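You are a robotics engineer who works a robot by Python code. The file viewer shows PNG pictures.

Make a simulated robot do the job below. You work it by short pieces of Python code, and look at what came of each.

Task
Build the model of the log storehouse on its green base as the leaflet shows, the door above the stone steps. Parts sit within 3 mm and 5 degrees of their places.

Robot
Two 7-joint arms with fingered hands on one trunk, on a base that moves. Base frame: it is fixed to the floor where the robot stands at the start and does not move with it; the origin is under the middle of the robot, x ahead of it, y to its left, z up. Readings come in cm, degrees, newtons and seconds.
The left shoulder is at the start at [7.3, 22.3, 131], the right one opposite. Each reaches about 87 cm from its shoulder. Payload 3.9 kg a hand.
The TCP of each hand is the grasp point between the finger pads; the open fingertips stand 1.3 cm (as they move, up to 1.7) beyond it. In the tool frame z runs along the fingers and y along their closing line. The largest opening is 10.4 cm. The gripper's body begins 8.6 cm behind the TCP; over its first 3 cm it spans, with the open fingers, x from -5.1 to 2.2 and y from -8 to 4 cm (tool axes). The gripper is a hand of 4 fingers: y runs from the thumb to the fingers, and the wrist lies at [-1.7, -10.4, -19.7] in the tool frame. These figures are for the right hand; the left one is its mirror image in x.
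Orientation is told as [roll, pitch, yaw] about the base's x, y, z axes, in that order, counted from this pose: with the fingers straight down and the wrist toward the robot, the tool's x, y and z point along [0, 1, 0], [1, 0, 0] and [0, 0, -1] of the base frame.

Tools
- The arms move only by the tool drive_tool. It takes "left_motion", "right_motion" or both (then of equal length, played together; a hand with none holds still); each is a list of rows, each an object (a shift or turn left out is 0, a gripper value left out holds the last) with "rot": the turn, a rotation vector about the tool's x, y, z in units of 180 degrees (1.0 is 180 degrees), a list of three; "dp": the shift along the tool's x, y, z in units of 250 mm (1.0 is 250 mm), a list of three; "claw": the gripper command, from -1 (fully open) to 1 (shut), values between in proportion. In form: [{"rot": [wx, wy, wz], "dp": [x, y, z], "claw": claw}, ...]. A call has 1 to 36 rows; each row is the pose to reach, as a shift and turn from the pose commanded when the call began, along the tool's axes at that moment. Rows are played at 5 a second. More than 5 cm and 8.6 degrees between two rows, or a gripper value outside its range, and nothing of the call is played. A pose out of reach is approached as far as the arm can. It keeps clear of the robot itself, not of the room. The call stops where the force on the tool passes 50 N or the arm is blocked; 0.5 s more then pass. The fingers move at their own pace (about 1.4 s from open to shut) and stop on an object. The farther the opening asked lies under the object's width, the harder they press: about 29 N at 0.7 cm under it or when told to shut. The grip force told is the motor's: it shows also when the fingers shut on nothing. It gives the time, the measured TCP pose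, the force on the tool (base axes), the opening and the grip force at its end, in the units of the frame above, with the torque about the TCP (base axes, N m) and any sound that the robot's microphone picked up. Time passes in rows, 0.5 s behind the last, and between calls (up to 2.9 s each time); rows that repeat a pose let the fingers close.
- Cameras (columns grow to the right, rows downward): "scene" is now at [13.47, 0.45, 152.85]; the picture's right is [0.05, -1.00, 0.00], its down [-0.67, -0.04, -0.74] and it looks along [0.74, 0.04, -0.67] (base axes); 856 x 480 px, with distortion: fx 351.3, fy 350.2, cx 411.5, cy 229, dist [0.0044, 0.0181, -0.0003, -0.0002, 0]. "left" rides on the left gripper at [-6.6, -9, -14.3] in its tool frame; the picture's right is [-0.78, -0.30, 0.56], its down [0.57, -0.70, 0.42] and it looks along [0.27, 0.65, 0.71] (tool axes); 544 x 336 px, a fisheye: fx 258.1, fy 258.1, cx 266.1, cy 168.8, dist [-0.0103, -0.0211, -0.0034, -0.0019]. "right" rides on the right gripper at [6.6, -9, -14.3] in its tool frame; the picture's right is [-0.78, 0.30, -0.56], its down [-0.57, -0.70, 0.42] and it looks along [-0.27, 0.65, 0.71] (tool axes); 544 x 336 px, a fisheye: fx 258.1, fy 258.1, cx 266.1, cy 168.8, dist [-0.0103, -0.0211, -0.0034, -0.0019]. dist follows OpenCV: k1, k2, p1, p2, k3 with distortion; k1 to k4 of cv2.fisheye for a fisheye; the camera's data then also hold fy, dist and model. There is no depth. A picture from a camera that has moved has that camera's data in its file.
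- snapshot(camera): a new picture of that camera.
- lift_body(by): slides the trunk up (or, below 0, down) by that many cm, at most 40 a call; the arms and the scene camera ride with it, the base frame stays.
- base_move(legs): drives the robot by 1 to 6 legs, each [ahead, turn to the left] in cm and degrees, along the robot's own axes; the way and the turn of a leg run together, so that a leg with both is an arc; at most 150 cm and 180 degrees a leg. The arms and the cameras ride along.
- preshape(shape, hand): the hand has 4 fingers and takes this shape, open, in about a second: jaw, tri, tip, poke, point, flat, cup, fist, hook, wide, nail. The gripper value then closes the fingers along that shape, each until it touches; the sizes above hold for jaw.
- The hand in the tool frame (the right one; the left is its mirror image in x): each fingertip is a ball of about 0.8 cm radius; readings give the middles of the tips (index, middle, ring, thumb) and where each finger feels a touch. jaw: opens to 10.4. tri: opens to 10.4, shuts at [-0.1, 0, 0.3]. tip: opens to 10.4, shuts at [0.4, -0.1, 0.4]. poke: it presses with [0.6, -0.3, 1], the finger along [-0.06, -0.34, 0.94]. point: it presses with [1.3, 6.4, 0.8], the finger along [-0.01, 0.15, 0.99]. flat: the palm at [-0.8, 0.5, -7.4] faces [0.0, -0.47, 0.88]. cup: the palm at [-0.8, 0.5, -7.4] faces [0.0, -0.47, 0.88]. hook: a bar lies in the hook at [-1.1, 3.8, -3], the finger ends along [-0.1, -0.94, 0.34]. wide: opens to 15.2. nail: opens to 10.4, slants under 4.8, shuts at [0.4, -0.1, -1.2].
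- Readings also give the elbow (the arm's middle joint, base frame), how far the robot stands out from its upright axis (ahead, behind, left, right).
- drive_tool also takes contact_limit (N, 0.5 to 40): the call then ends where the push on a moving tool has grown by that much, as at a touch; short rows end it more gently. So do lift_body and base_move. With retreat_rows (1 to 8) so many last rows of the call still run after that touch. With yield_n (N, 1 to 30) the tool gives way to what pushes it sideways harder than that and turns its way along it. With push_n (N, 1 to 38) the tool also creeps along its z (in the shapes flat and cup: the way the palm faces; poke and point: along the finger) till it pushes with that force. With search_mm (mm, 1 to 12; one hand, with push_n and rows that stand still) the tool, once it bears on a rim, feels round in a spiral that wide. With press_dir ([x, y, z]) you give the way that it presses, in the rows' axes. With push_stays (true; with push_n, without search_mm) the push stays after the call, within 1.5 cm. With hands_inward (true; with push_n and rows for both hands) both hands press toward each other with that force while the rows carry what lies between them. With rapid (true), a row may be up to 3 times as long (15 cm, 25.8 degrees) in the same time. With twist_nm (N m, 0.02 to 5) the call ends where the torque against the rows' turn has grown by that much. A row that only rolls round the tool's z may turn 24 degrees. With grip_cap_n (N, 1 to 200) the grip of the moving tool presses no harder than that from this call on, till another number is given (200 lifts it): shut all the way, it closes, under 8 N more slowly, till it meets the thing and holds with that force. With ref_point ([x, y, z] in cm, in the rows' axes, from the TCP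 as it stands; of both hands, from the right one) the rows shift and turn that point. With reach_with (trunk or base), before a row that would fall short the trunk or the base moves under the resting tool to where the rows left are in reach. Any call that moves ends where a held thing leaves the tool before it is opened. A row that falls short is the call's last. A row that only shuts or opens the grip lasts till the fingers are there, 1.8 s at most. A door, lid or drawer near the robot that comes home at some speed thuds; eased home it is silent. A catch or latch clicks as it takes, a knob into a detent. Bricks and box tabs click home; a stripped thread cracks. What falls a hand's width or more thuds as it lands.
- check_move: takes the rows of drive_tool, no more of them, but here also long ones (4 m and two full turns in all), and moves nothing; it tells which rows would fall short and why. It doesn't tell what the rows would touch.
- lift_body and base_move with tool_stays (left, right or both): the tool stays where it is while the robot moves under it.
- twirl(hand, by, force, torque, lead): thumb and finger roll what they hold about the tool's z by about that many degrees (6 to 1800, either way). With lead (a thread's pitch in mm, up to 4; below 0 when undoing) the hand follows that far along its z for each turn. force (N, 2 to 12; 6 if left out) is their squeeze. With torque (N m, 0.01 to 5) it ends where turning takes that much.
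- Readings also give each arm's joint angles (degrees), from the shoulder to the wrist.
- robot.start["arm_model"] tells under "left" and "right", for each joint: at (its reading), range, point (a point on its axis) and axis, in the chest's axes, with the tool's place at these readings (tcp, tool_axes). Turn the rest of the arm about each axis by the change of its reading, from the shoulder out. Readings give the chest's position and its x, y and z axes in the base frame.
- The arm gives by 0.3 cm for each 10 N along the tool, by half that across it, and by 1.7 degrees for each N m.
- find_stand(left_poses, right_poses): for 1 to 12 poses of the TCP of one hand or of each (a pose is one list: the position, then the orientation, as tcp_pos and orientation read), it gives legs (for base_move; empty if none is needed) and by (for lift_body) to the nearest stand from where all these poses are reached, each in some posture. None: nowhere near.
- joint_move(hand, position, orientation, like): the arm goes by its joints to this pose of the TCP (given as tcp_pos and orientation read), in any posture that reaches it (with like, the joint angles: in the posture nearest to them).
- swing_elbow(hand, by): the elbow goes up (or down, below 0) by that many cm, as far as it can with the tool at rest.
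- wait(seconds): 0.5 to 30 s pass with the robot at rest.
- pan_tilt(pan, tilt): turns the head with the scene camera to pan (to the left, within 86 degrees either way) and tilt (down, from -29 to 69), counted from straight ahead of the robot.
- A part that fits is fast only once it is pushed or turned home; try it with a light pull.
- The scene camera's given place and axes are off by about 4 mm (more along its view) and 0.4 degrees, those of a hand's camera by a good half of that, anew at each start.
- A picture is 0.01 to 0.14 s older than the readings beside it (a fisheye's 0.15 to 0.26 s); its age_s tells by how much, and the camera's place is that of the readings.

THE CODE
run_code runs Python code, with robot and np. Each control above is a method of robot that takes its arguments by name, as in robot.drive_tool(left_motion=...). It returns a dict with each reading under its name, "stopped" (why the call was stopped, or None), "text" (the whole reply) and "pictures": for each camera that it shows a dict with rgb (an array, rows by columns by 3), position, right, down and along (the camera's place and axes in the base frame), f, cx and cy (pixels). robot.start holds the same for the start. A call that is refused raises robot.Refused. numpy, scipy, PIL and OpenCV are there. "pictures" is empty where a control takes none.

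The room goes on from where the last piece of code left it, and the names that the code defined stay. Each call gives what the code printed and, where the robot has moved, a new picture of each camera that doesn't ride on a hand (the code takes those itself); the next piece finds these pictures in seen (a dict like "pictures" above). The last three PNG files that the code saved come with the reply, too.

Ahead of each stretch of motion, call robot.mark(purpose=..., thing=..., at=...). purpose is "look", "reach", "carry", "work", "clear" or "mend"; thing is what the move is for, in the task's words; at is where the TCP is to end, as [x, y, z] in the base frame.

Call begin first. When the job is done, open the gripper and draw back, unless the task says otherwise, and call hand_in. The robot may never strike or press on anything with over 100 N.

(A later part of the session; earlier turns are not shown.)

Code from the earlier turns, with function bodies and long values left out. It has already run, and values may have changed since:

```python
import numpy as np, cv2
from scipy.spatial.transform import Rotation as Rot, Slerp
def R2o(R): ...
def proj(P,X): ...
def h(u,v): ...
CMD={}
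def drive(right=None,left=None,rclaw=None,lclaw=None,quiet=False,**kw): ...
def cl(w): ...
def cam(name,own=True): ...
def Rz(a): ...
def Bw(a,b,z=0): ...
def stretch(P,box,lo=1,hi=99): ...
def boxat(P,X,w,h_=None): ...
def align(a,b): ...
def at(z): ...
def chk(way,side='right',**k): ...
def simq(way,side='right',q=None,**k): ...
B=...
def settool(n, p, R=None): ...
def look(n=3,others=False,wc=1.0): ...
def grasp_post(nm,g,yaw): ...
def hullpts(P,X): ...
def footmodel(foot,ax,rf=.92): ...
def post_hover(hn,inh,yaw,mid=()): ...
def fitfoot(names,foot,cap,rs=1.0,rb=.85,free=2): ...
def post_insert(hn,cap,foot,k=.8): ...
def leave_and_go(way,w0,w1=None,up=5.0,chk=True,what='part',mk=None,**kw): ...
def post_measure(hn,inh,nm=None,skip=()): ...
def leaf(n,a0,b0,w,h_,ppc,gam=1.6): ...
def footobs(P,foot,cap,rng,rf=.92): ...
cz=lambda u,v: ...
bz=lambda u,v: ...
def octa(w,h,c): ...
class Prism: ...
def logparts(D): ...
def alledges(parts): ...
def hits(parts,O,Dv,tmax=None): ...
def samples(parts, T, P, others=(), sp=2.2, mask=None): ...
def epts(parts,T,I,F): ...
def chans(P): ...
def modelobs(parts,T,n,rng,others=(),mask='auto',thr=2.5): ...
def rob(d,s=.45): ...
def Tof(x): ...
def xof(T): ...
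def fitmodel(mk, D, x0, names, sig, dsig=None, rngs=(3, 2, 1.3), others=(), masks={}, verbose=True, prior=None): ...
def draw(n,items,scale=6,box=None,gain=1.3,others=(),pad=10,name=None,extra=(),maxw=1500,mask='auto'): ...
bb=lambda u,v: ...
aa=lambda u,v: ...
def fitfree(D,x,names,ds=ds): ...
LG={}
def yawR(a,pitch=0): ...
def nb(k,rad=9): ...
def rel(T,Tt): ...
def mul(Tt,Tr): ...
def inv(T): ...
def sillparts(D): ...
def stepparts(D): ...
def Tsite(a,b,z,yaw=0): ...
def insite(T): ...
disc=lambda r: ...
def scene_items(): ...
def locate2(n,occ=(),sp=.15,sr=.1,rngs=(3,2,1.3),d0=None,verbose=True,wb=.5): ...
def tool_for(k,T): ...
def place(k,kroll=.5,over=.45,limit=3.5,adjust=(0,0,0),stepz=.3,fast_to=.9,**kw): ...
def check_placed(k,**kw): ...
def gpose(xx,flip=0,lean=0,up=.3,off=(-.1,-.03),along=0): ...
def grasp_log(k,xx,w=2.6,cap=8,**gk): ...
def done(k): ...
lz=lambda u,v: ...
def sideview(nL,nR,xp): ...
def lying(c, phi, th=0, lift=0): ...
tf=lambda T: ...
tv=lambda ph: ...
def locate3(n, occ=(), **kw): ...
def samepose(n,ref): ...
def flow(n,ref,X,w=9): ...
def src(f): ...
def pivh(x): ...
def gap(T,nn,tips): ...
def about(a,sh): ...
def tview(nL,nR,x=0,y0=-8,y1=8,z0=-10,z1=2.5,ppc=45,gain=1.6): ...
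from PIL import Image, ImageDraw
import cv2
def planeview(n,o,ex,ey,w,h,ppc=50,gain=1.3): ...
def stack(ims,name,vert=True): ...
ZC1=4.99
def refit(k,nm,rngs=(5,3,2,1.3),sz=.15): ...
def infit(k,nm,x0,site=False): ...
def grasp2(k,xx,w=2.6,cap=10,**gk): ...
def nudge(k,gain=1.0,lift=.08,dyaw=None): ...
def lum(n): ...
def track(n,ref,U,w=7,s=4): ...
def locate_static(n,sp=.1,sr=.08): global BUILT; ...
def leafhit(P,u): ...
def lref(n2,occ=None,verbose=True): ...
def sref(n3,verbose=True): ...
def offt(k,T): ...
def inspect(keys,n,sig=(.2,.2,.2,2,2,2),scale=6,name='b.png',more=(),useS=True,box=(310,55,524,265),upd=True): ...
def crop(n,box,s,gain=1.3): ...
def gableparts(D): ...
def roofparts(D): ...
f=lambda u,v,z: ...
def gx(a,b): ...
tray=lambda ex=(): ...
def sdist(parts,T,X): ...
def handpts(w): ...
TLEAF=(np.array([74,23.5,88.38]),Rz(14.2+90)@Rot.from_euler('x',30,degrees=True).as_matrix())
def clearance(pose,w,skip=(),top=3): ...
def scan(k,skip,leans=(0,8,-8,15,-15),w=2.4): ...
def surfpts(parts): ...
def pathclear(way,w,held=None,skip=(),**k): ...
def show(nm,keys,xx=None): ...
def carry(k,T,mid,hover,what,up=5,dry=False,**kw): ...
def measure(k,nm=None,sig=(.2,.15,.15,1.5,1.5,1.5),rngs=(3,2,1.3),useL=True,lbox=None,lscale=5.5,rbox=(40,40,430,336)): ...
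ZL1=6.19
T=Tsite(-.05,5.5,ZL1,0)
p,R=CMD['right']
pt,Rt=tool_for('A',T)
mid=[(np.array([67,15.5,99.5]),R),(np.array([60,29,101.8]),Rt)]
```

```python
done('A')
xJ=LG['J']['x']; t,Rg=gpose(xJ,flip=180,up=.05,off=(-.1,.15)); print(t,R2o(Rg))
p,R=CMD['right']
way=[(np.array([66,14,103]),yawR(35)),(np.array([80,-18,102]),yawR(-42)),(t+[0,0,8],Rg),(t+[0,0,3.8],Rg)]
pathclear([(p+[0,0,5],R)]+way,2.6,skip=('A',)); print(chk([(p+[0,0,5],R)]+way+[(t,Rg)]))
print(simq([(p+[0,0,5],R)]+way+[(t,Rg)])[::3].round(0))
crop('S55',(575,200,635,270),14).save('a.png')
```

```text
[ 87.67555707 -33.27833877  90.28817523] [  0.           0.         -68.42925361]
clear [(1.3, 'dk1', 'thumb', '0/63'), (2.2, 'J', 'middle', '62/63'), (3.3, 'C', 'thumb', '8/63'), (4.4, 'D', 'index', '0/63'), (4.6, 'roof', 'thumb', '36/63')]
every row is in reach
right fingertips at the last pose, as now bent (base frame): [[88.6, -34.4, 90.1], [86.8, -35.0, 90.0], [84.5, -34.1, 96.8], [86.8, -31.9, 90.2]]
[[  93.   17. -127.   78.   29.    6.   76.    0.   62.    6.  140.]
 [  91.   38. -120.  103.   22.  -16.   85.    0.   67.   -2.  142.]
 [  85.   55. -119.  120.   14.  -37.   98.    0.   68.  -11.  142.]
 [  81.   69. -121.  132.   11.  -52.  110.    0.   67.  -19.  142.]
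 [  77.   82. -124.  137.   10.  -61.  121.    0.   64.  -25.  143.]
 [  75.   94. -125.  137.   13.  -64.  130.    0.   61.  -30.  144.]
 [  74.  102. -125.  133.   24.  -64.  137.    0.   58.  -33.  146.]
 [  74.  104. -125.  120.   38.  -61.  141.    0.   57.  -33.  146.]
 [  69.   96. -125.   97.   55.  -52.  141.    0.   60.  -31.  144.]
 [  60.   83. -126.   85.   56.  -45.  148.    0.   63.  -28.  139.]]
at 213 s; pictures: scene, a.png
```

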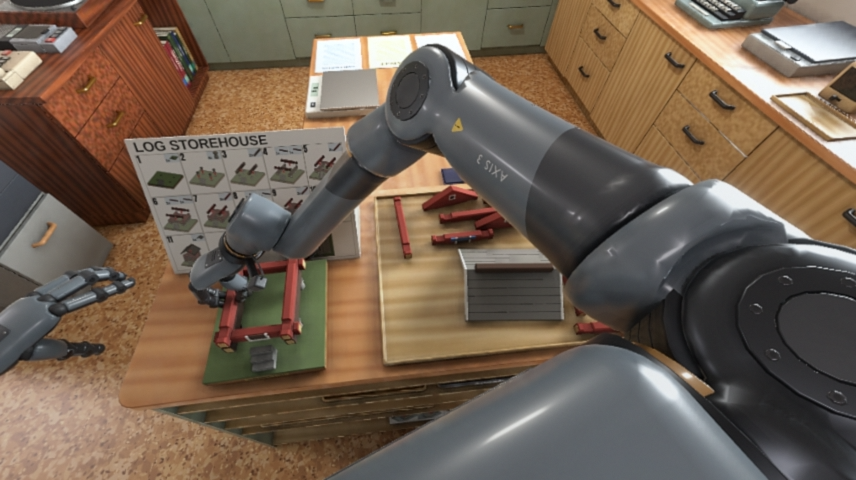

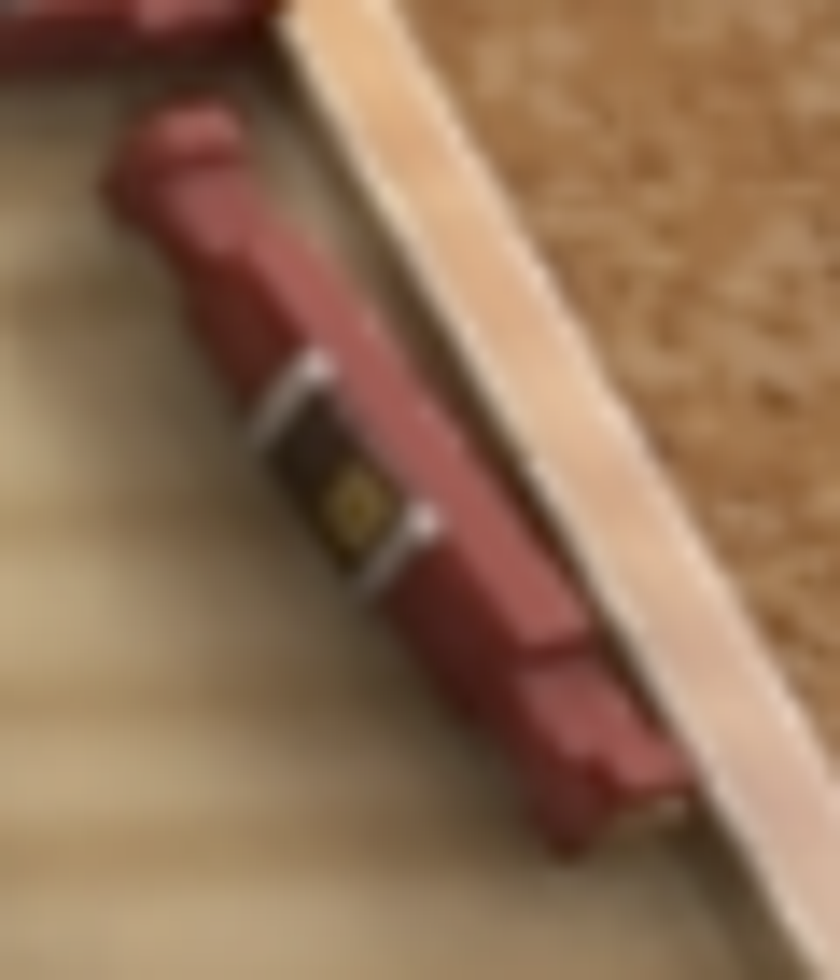

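```python
r=leave_and_go(way,2.6,2.7,what='long log',mk=('door-middle log',t.round(1)),rnd=3)
nm=look(others=True,n=6)
inspect(['A','C','I','D'],nm)
xx=refit('J',nm)
show(nm,['J','K'],xx)
def leafv(n,s0,h0,w,h,ppc):
    o=TLEAF[0]+TLEAF[1]@[s0,0,h0]; P=cam(n); U,V=np.meshgrid(np.arange(0,w,1/ppc),np.arange(0,h,1/ppc))
    W=o-U.reshape(-1,1)*TLEAF[1][:,0]-V.reshape(-1,1)*TLEAF[1][:,2]
    uv=proj(P,W).reshape(U.shape+(2,)).astype(np.float32)
    im=cv2.remap(P['rgb'],uv[...,0],uv[...,1],cv2.INTER_CUBIC).astype(np.float32); im=np.clip(im/np.percentile(im,90),0,1)**(1/1.7)
    return Image.fromarray((im*255).astype(np.uint8))
stack([leafv(n_,29,11,13,10,50) for n_ in ('R57','R40')],'c.png',vert=False)
```

```text
t 220.1 stop None | right [87.34, -33.37, 94.18] [-0.2, 0.0, -68.7] F [0.2, -0.2, 0.8] T [0.0, -0.01, 0.01] w 2.67 f 0.1
   q [61.7, 90.6, -121.9, 91.8, 55.7, -49.5, 143.7] elbow [61.51, -30.11, 141.81] tips [[0.9, 2.21, 0.48], [-1.12, 2.07, 0.45], [-3.01, -0.62, -5.42], [-0.1, -2.25, 0.24]] chest z 138.78
   > right joints allow a turn about the tool's z of: [80.0, -50.0]
   meas-cmd [-0.34 -0.09  0.09] [-0.07  0.19 -0.27]
R70 tool [ 87.5  -33.36  94.29] [ -0.18   0.21 -68.65]  vs cmd [-0.18 -0.08  0.2 ] [ 0.13  0.24 -0.22]
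A off (a,b,z, angles) [ 0.16  0.12 -0.01  0.82  0.18 -0.58]
C off (a,b,z, angles) [-0.04  0.08  0.05 -0.59 -0.08 -0.48]
I off (a,b,z, angles) [-0.09  0.05  0.07 -0.82  0.7  -0.98]
D off (a,b,z, angles) [-0.09  0.06  0.09  0.12  0.01 -0.17]
fit [ 87.68 -33.93  89.78   0.19   0.04  21.66] sd [0.02 0.04 0.08 0.38 0.29 0.21]  n [236] rms 0.5
at 220 s; pictures: scene, b.png, a.png, c.png
```

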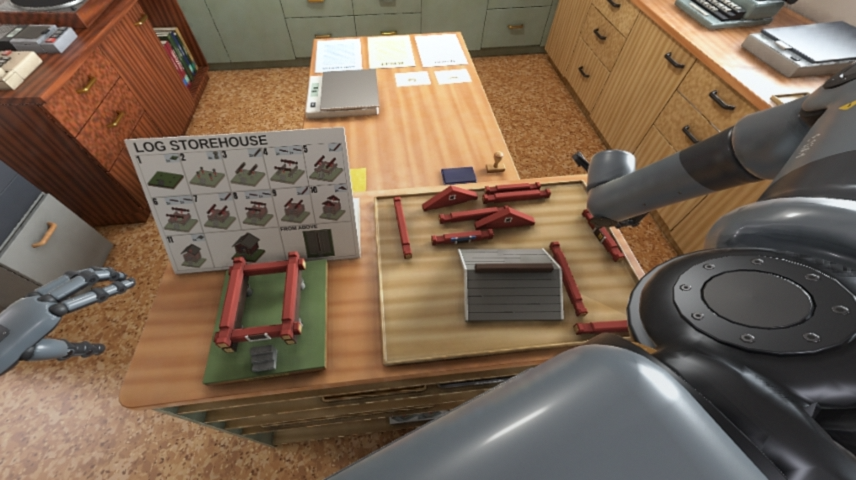

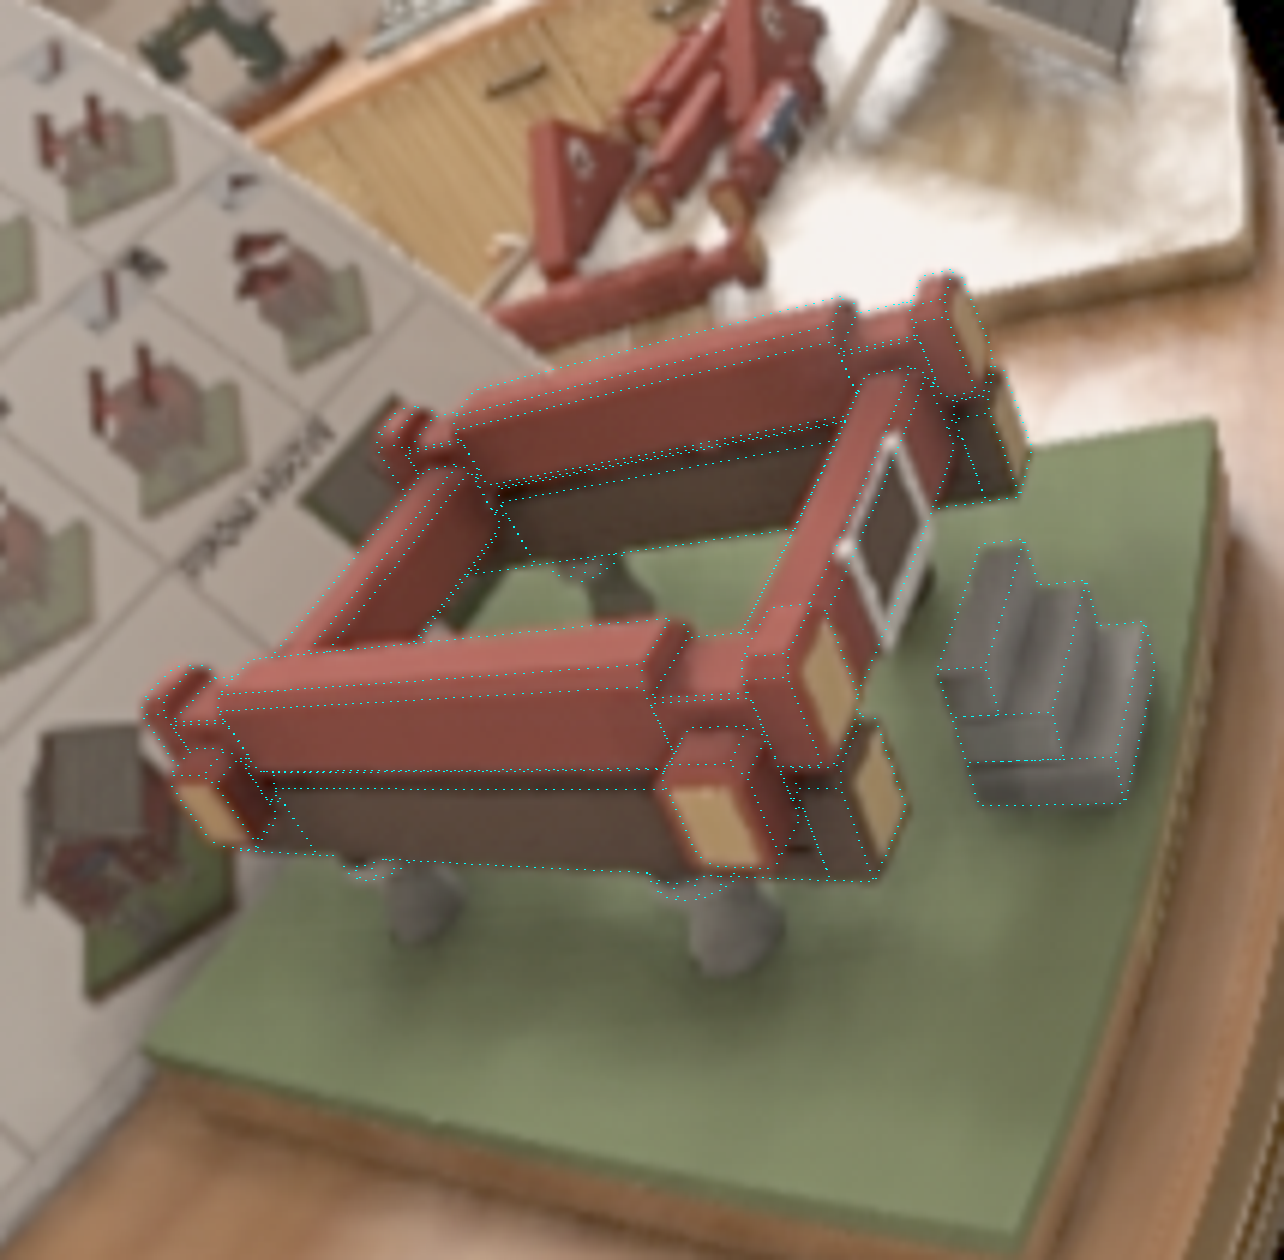

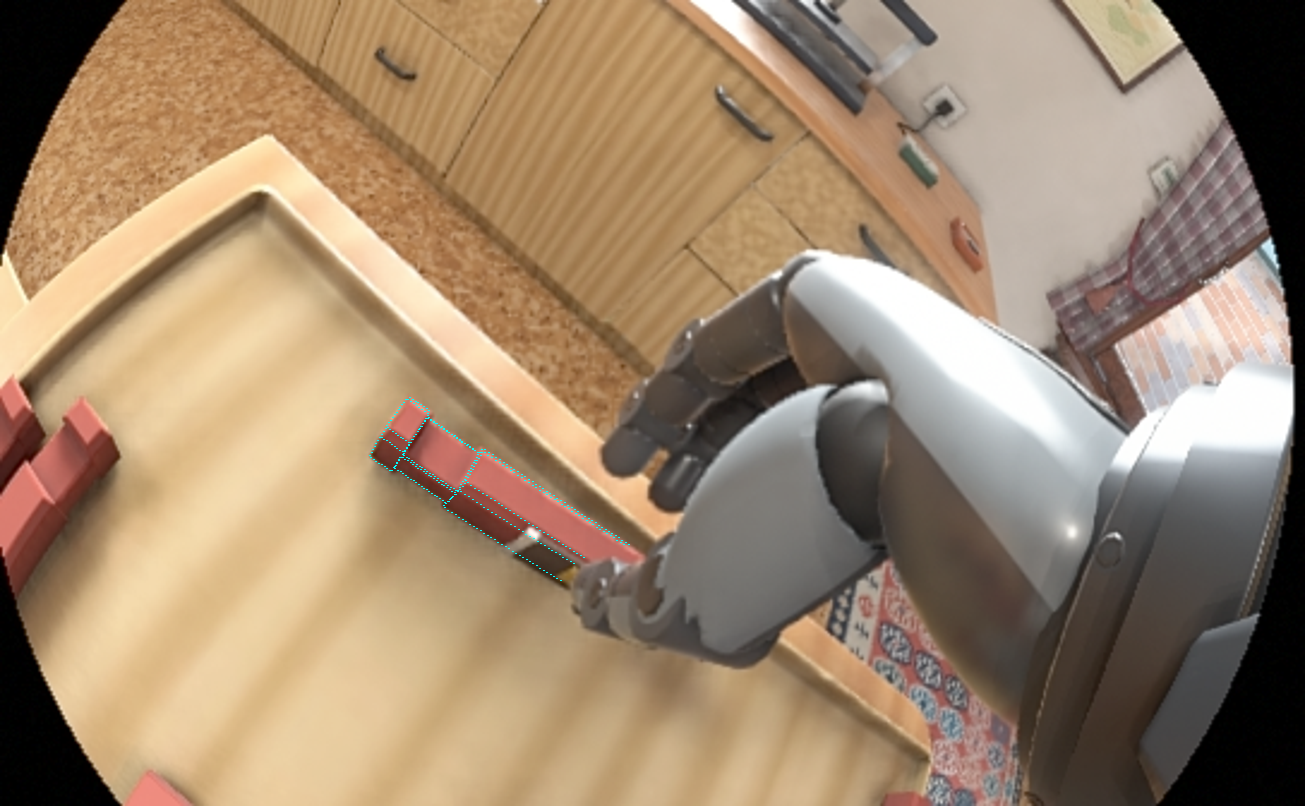

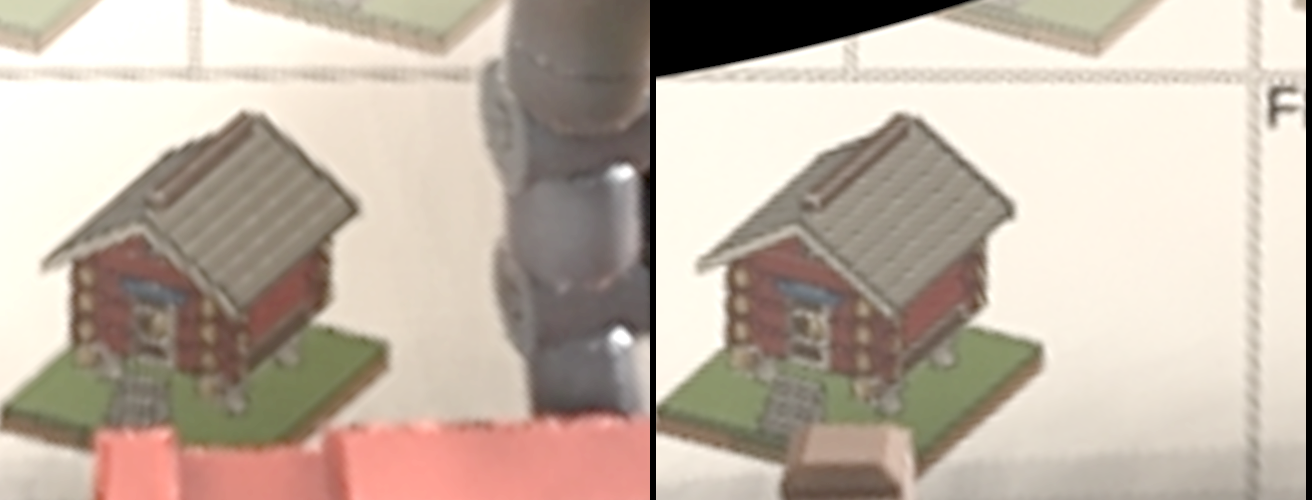

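```python
T=Tof(xx); ex_=T[1][:,0]; ey_=-T[1][:,1]
o=np.r_[xx[:2],89.5]-ex_*10-ey_*4
stack([planeview(n_,o,ex_,ey_,24,10,ppc=40) for n_ in (nm,'R56','S55')],'c.png')
```

```text
at 220 s; pictures: c.png
```

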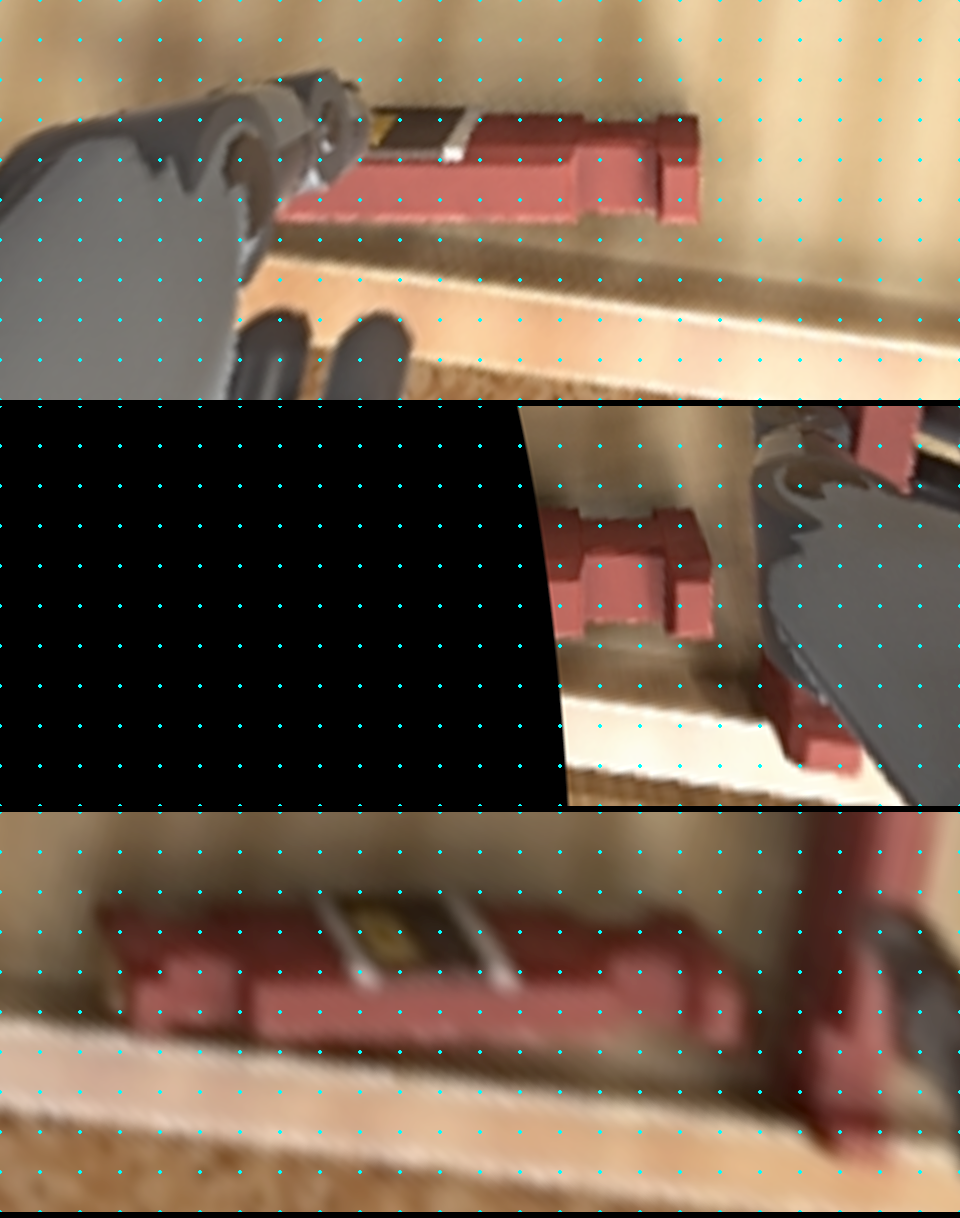

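```python
xx[3:5]=0; LG['J']['x']=xx.copy()
def grasp3(k,xx,w=2.6,cap=10,limit=5,**gk):
    gk.setdefault('off',(-.1,.2)); gk.setdefault('up',.03)
    t,Ry=gpose(xx,**gk); p,R=CMD['right']; h=(p-t)[2]
    zs=[z for z in (3.3,2.2,1.2,.55,.3) if z<h-.4]
    ps=[(t+[0,0,z],Ry) for z in zs]+[(t+[0,0,.15],Ry),(t,Ry)]
    r=drive(right=ps+[ps[-1]]*3,rclaw=[cl(w)]*len(zs)+[cl(w-.4)]*2+[1,1,1],grip_cap_n=cap,contact_limit=limit)
    n=look(others=False,n=5); infit(k,n,xx); return n
nm=grasp3('J',xx,flip=180,off=(-.3,.2))
```

```text
t 223.9 stop None | right [87.82, -33.59, 90.21] [0.1, -0.2, -68.1] F [0.1, 0.1, 0.4] T [0.01, 0.01, -0.03] w 1.46 f 10.6
   q [56.2, 84.0, -121.4, 84.7, 54.8, -45.2, 147.1] elbow [62.34, -28.51, 138.81] tips [[0.8, 1.44, 0.35], [-1.09, 1.53, 0.39], [-3.03, -0.73, -6.13], [-0.04, -1.55, 0.31]] chest z 138.78
   > left_mean force: [0.08, -0.01, 0.29]
   > right_mean force: [0.04, -0.4, -0.26]
   > right_touch: [[0.81, 0.95, 0.4], [-1.17, 0.85, 0.38], -, [-0.02, -0.88, 0.23]]
   > right joints allow a turn about the tool's z of: [60.0, -50.0]
   meas-cmd [-0.06  0.04  0.05] [-0.15 -0.17  0.24]
R71 tool [ 87.84 -33.62  90.13] [  0.26  -0.07 -68.06]  vs cmd [-0.04  0.02 -0.03] [ 0.03 -0.27  0.28]
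spread [0.   0.   0.   0.01 0.01 0.01]
fit [ 87.58 -33.88  89.78   1.85  -0.31  21.64] sd [0.01 0.02 0.03 0.42 0.24 0.17]  n [247] rms 0.47
in hand [-0.35  0.14  0.39] [-178.1    0.     0.3]
at 224 s; pictures: scene, a.png
```

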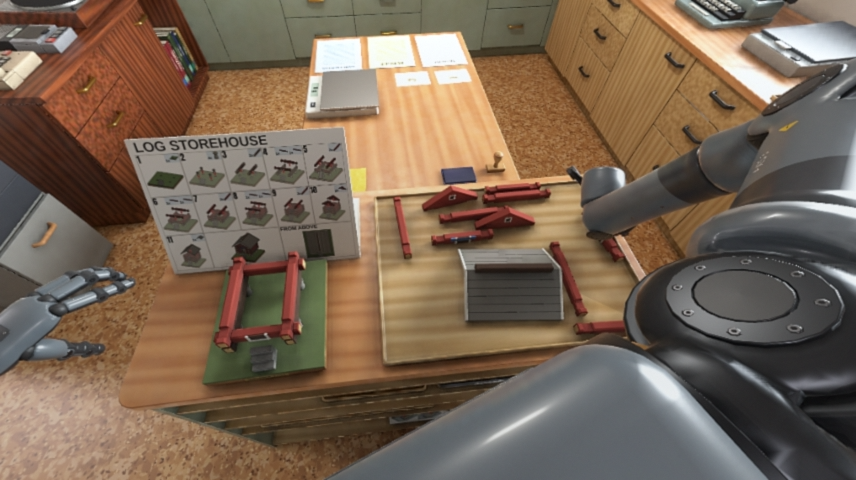

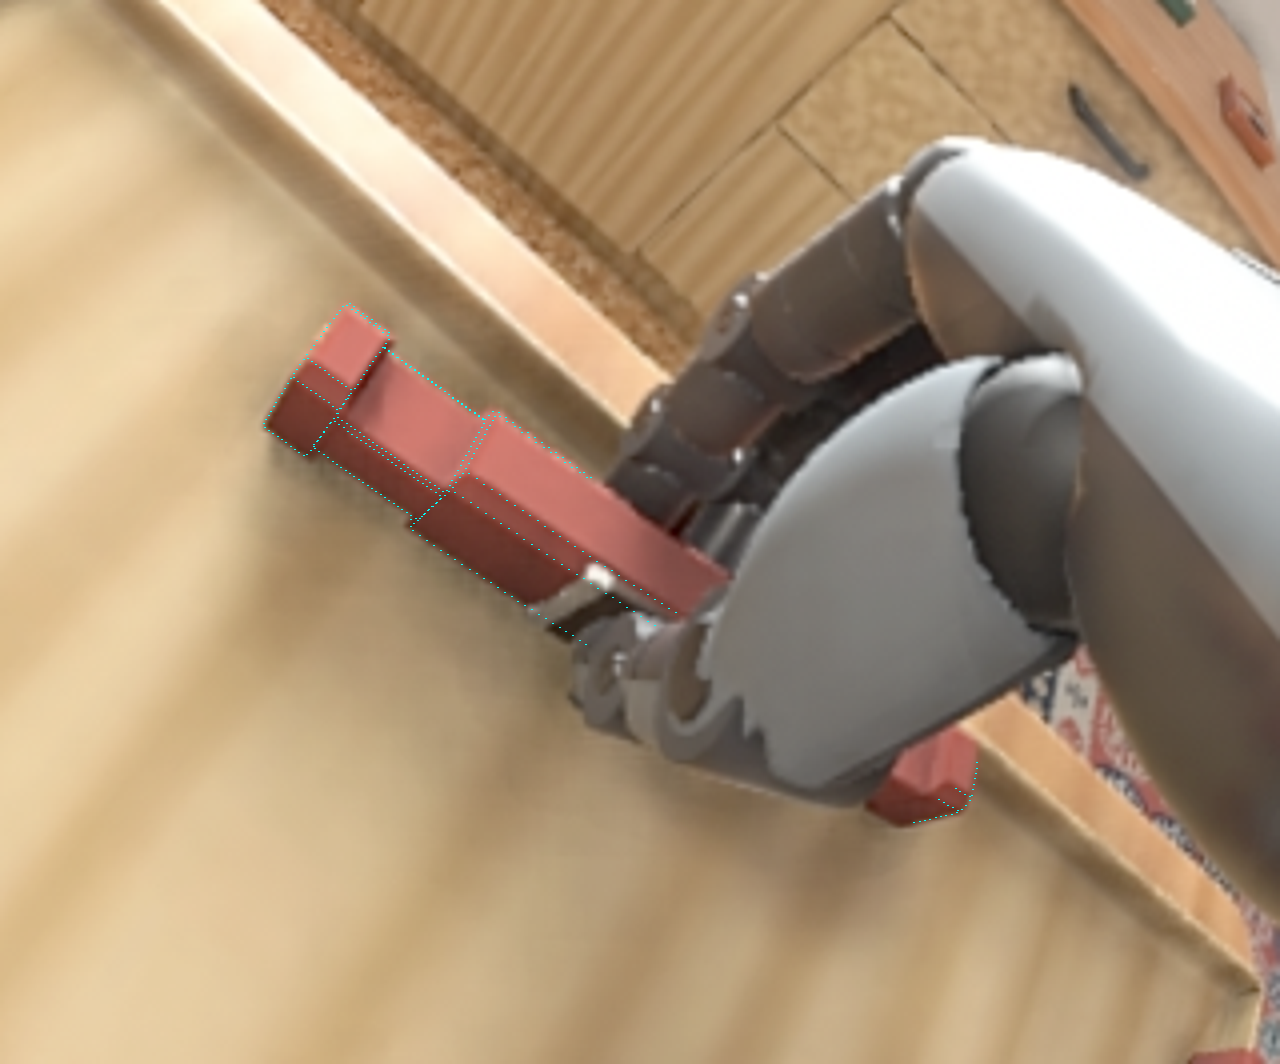

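```python
T=Tsite(-7.02,0.03,ZC1+2.4,90)
p,R=CMD['right']; pt,Rt=tool_for('J',T); print(pt,R2o(Rt))
mid=[(np.array([82,-17,101.5]),yawR(-40)),(np.array([69,10,102.5]),yawR(0)),(pt+[3,-7,5],Rt)]
way=carry('J',T,mid,1.9,'door-middle log',up=6,dry=True)
print(simq(way)[::3].round(0))
```

```text
[50.75831427 36.91556191 98.1577725 ] [-0.05570484 -1.91563082 15.796754  ]
clear [(0.9, 'C', 'held', '60/61'), (1.0, 'A', 'held', '60/61'), (1.9, 'D', 'held', '60/61'), (3.2, 'dk1', 'held', '60/61'), (3.2, 'dk2', 'held', '60/61')]
25 rows
[[  58.   87. -121.   87.   55.  -47.  146.    0.   62.  -29.  140.]
 [  66.   99. -119.  110.   43.  -57.  142.    0.   59.  -32.  144.]
 [  69.  100. -118.  126.   32.  -64.  138.    0.   59.  -32.  145.]
 [  71.   90. -117.  134.   25.  -72.  138.    0.   62.  -29.  143.]
 [  74.   74. -115.  135.   25.  -78.  135.    0.   66.  -22.  141.]
 [  76.   53. -110.  131.   30.  -87.  137.    0.   68.  -12.  138.]
 [  78.   31. -105.  121.   36.  -92.  136.    0.   66.   -1.  135.]
 [  78.   12. -102.  101.   40.  -91.  133.    0.   61.    6.  132.]]
at 224 s; pictures: scene
```

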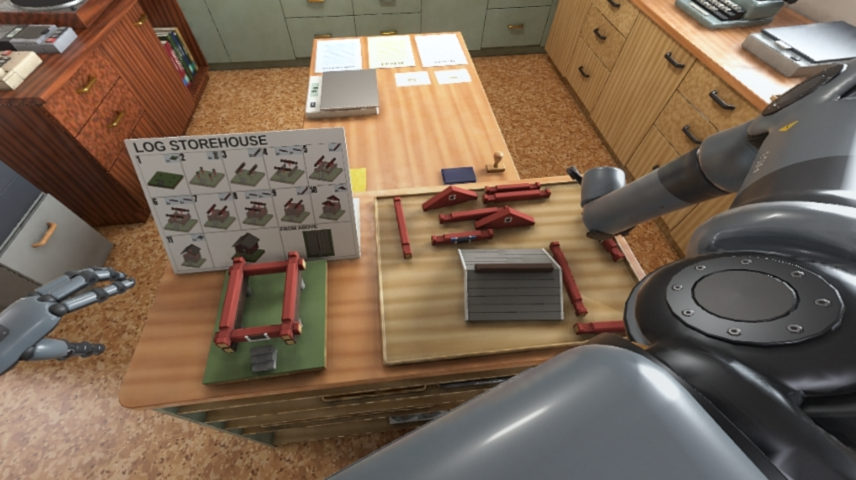

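```python
r=carry('J',T,mid,1.9,'door-middle log',up=6)
nm=measure('J')
```

```text
clear [(0.9, 'C', 'held', '60/61'), (1.0, 'A', 'held', '60/61'), (1.9, 'D', 'held', '60/61'), (3.2, 'dk1', 'held', '60/61'), (3.2, 'dk2', 'held', '60/61')]
t 229.3 stop None | right [51.02, 37.07, 99.95] [0.2, -1.5, 15.3] F [-1.0, -0.6, -0.6] T [0.03, 0.0, 0.01] w 1.51 f 10.2
   q [77.0, 12.0, -102.5, 99.4, 39.5, -89.9, 133.1] elbow [60.58, 6.4, 131.84] tips [[0.8, 1.44, 0.35], [-1.09, 1.43, 0.29], [-2.97, -0.51, -6.42], [-0.04, -1.55, 0.31]] chest z 138.7
   > left_mean force: [0.18, 0.17, -0.05]
   > right_mean force: [-0.44, 0.31, -0.46]
   > right_touch: [[0.79, 0.83, 0.41], [-1.1, 0.91, 0.3], -, [-0.07, -0.85, 0.27]]
   > right joints allow a turn about the tool's z of: [60.0, -200.0]
   meas-cmd [ 0.26  0.15 -0.11] [ 0.13  0.47 -0.49]
R72 tool [51.01 37.09 99.87] [ 0.02 -1.42 15.4 ]  vs cmd [ 0.25  0.18 -0.19] [-0.06  0.5  -0.39]
coarse [-0.   0.1 -0.1] R72 loc shift [-0.02  0.03  0.01] rot [-0.07 -0.02 -0.  ] sd [0.02 0.03 0.02] n 54 830 rms 0.38
fit [ 51.13  36.85  99.37   2.95  -0.99 104.68] sd [0.01 0.01 0.02 0.39 0.15 0.13]  n [232, 183] rms 0.47
in hand [-0.33  0.13  0.52] | off (a,b,z,ang) [ 0.18  0.18  1.6   2.95 -0.99 -0.82] | right cam only [ 0.17  0.18  1.6   2.86 -0.75 -1.16]
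at 229 s; pictures: scene, a.png, b.png
```

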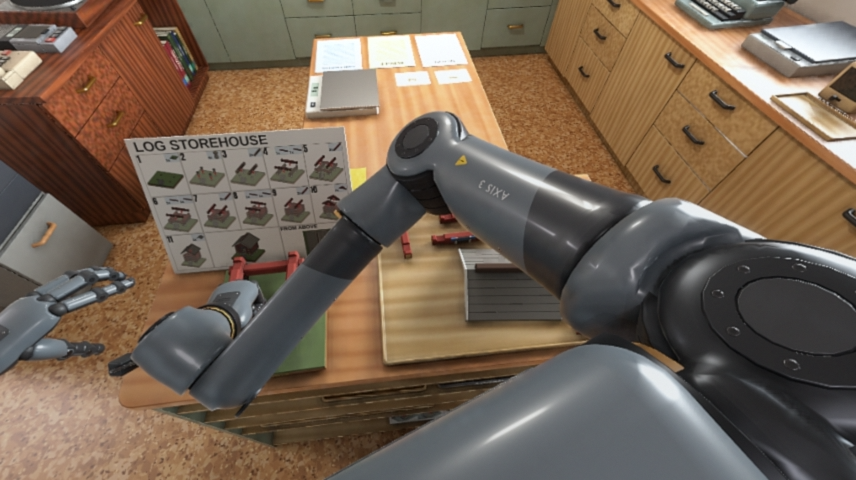

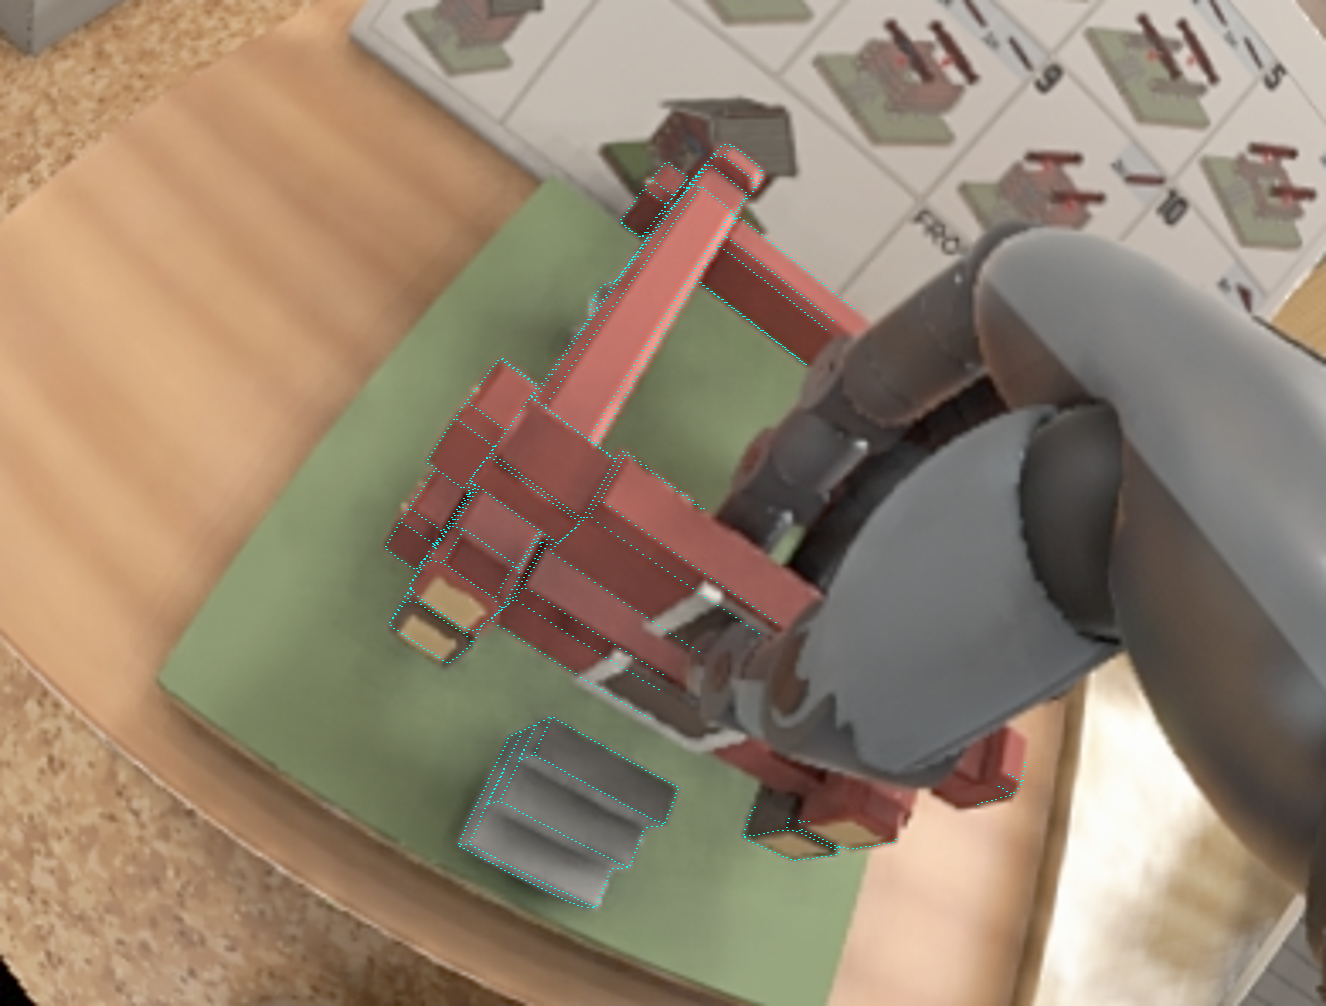

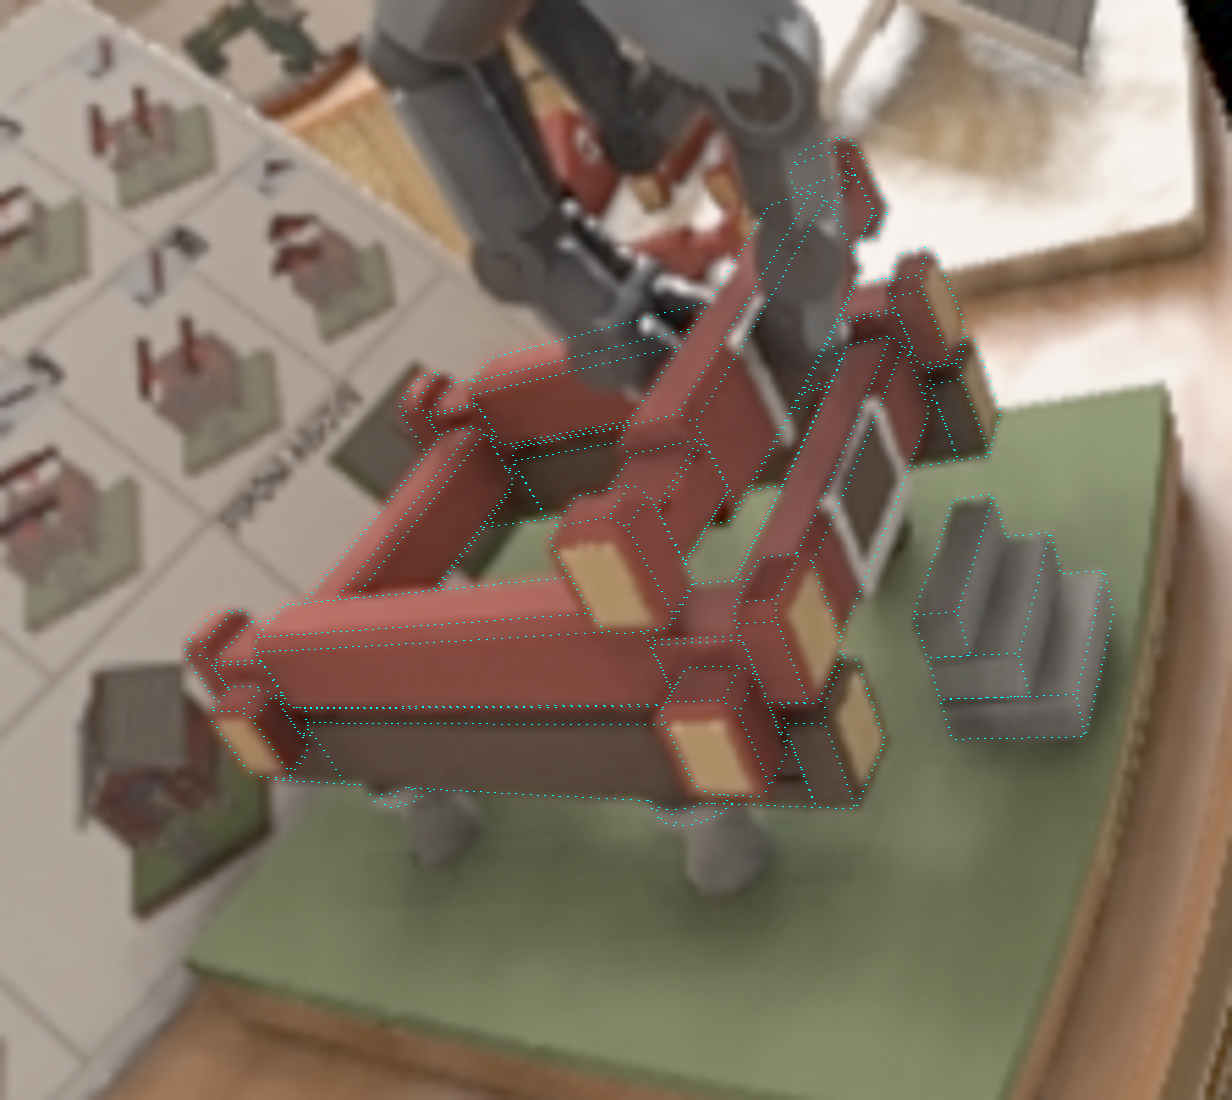

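```python
def place(k,kroll=.8,over=.35,limit=3.5,adjust=(0,0,0),stepz=.3,top=1.3,**kw):
    G=LG[k]; Tt=G['target']; Tn=G['now']; off=Tt[1].T@(Tn[0]-Tt[0]); e=Rot.from_matrix(Tt[1].T@Tn[1]).as_euler('xyz',degrees=True)
    Rw=Tt[1]@Rot.from_euler('x',e[0]*(1-kroll),degrees=True).as_matrix(); p0=Tt[0]+Rz(B[3])@np.array(adjust,float)
    z0=max(off[2]-.15,top+.15)
    zs=[z0,(z0+top)/2-.05]+list(np.arange(top-.2,-over-.01,-stepz))
    if zs[-1]>-over+.08: zs.append(-over)
    ps=[tool_for(k,(p0+[0,0,z],Rw)) for z in zs]
    return drive(right=ps+[ps[-1]],contact_limit=limit,**kw)
r=place('J')
nm=check_placed('J')
```

```text
t 231.5 stop stopped in row 9 (right hand): the force on the tool changed by as much as was asked; the commanded pose now lies on the row's line, as far along as the tool got | right [50.95, 36.89, 98.35] [-1.4, -3.9, 16.5] F [-0.3, -0.5, 1.3] T [-0.01, 0.02, 0.01] w 1.31 f 9.6
   q [76.8, 9.5, -105.6, 97.1, 38.0, -90.2, 133.9] elbow [59.63, 7.53, 131.36] tips [[0.8, 1.44, 0.35], [-1.14, 1.42, 0.41], [-2.97, -0.46, -6.48], [0.02, -1.56, 0.31]] chest z 138.85
   > right_touch: [[0.86, 0.91, 0.4], [-1.01, 0.84, 0.4], -, [-0.02, -0.9, 0.35]]
   > right joints allow a turn about the tool's z of: [60.0, -200.0]
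   > stopped in row 9 (right hand): the force on the tool changed by as much as was asked; the commanded pose now lies on the row's line, as far along as the tool got
   meas-cmd [ 0.2  -0.02  0.42] [-0.27 -0.22  0.23]
   (synced)
R73 tool [50.88 36.93 98.42] [-1.29 -3.93 16.5 ]  vs cmd [-0.07  0.04  0.07] [0.12 0.   0.01]
coarse [-0.1 -0.  -0.1] R73 loc shift [-0.04  0.    0.07] rot [-0.07 -0.02  0.05] sd [0.02 0.02 0.02] n 53 736 rms 0.39
fit [ 50.99  36.62  97.86   1.65  -0.63 105.55] sd [0.02 0.01 0.02 0.47 0.15 0.13]  n [206, 162] rms 0.49
in hand [-0.31  0.07  0.51] | off (a,b,z,ang) [-0.02 -0.    0.09  1.65 -0.63  0.05] | right cam only [-0.02 -0.    0.07 -0.01 -0.61 -0.1 ]
at 231 s; pictures: scene, a.png, b.png
```

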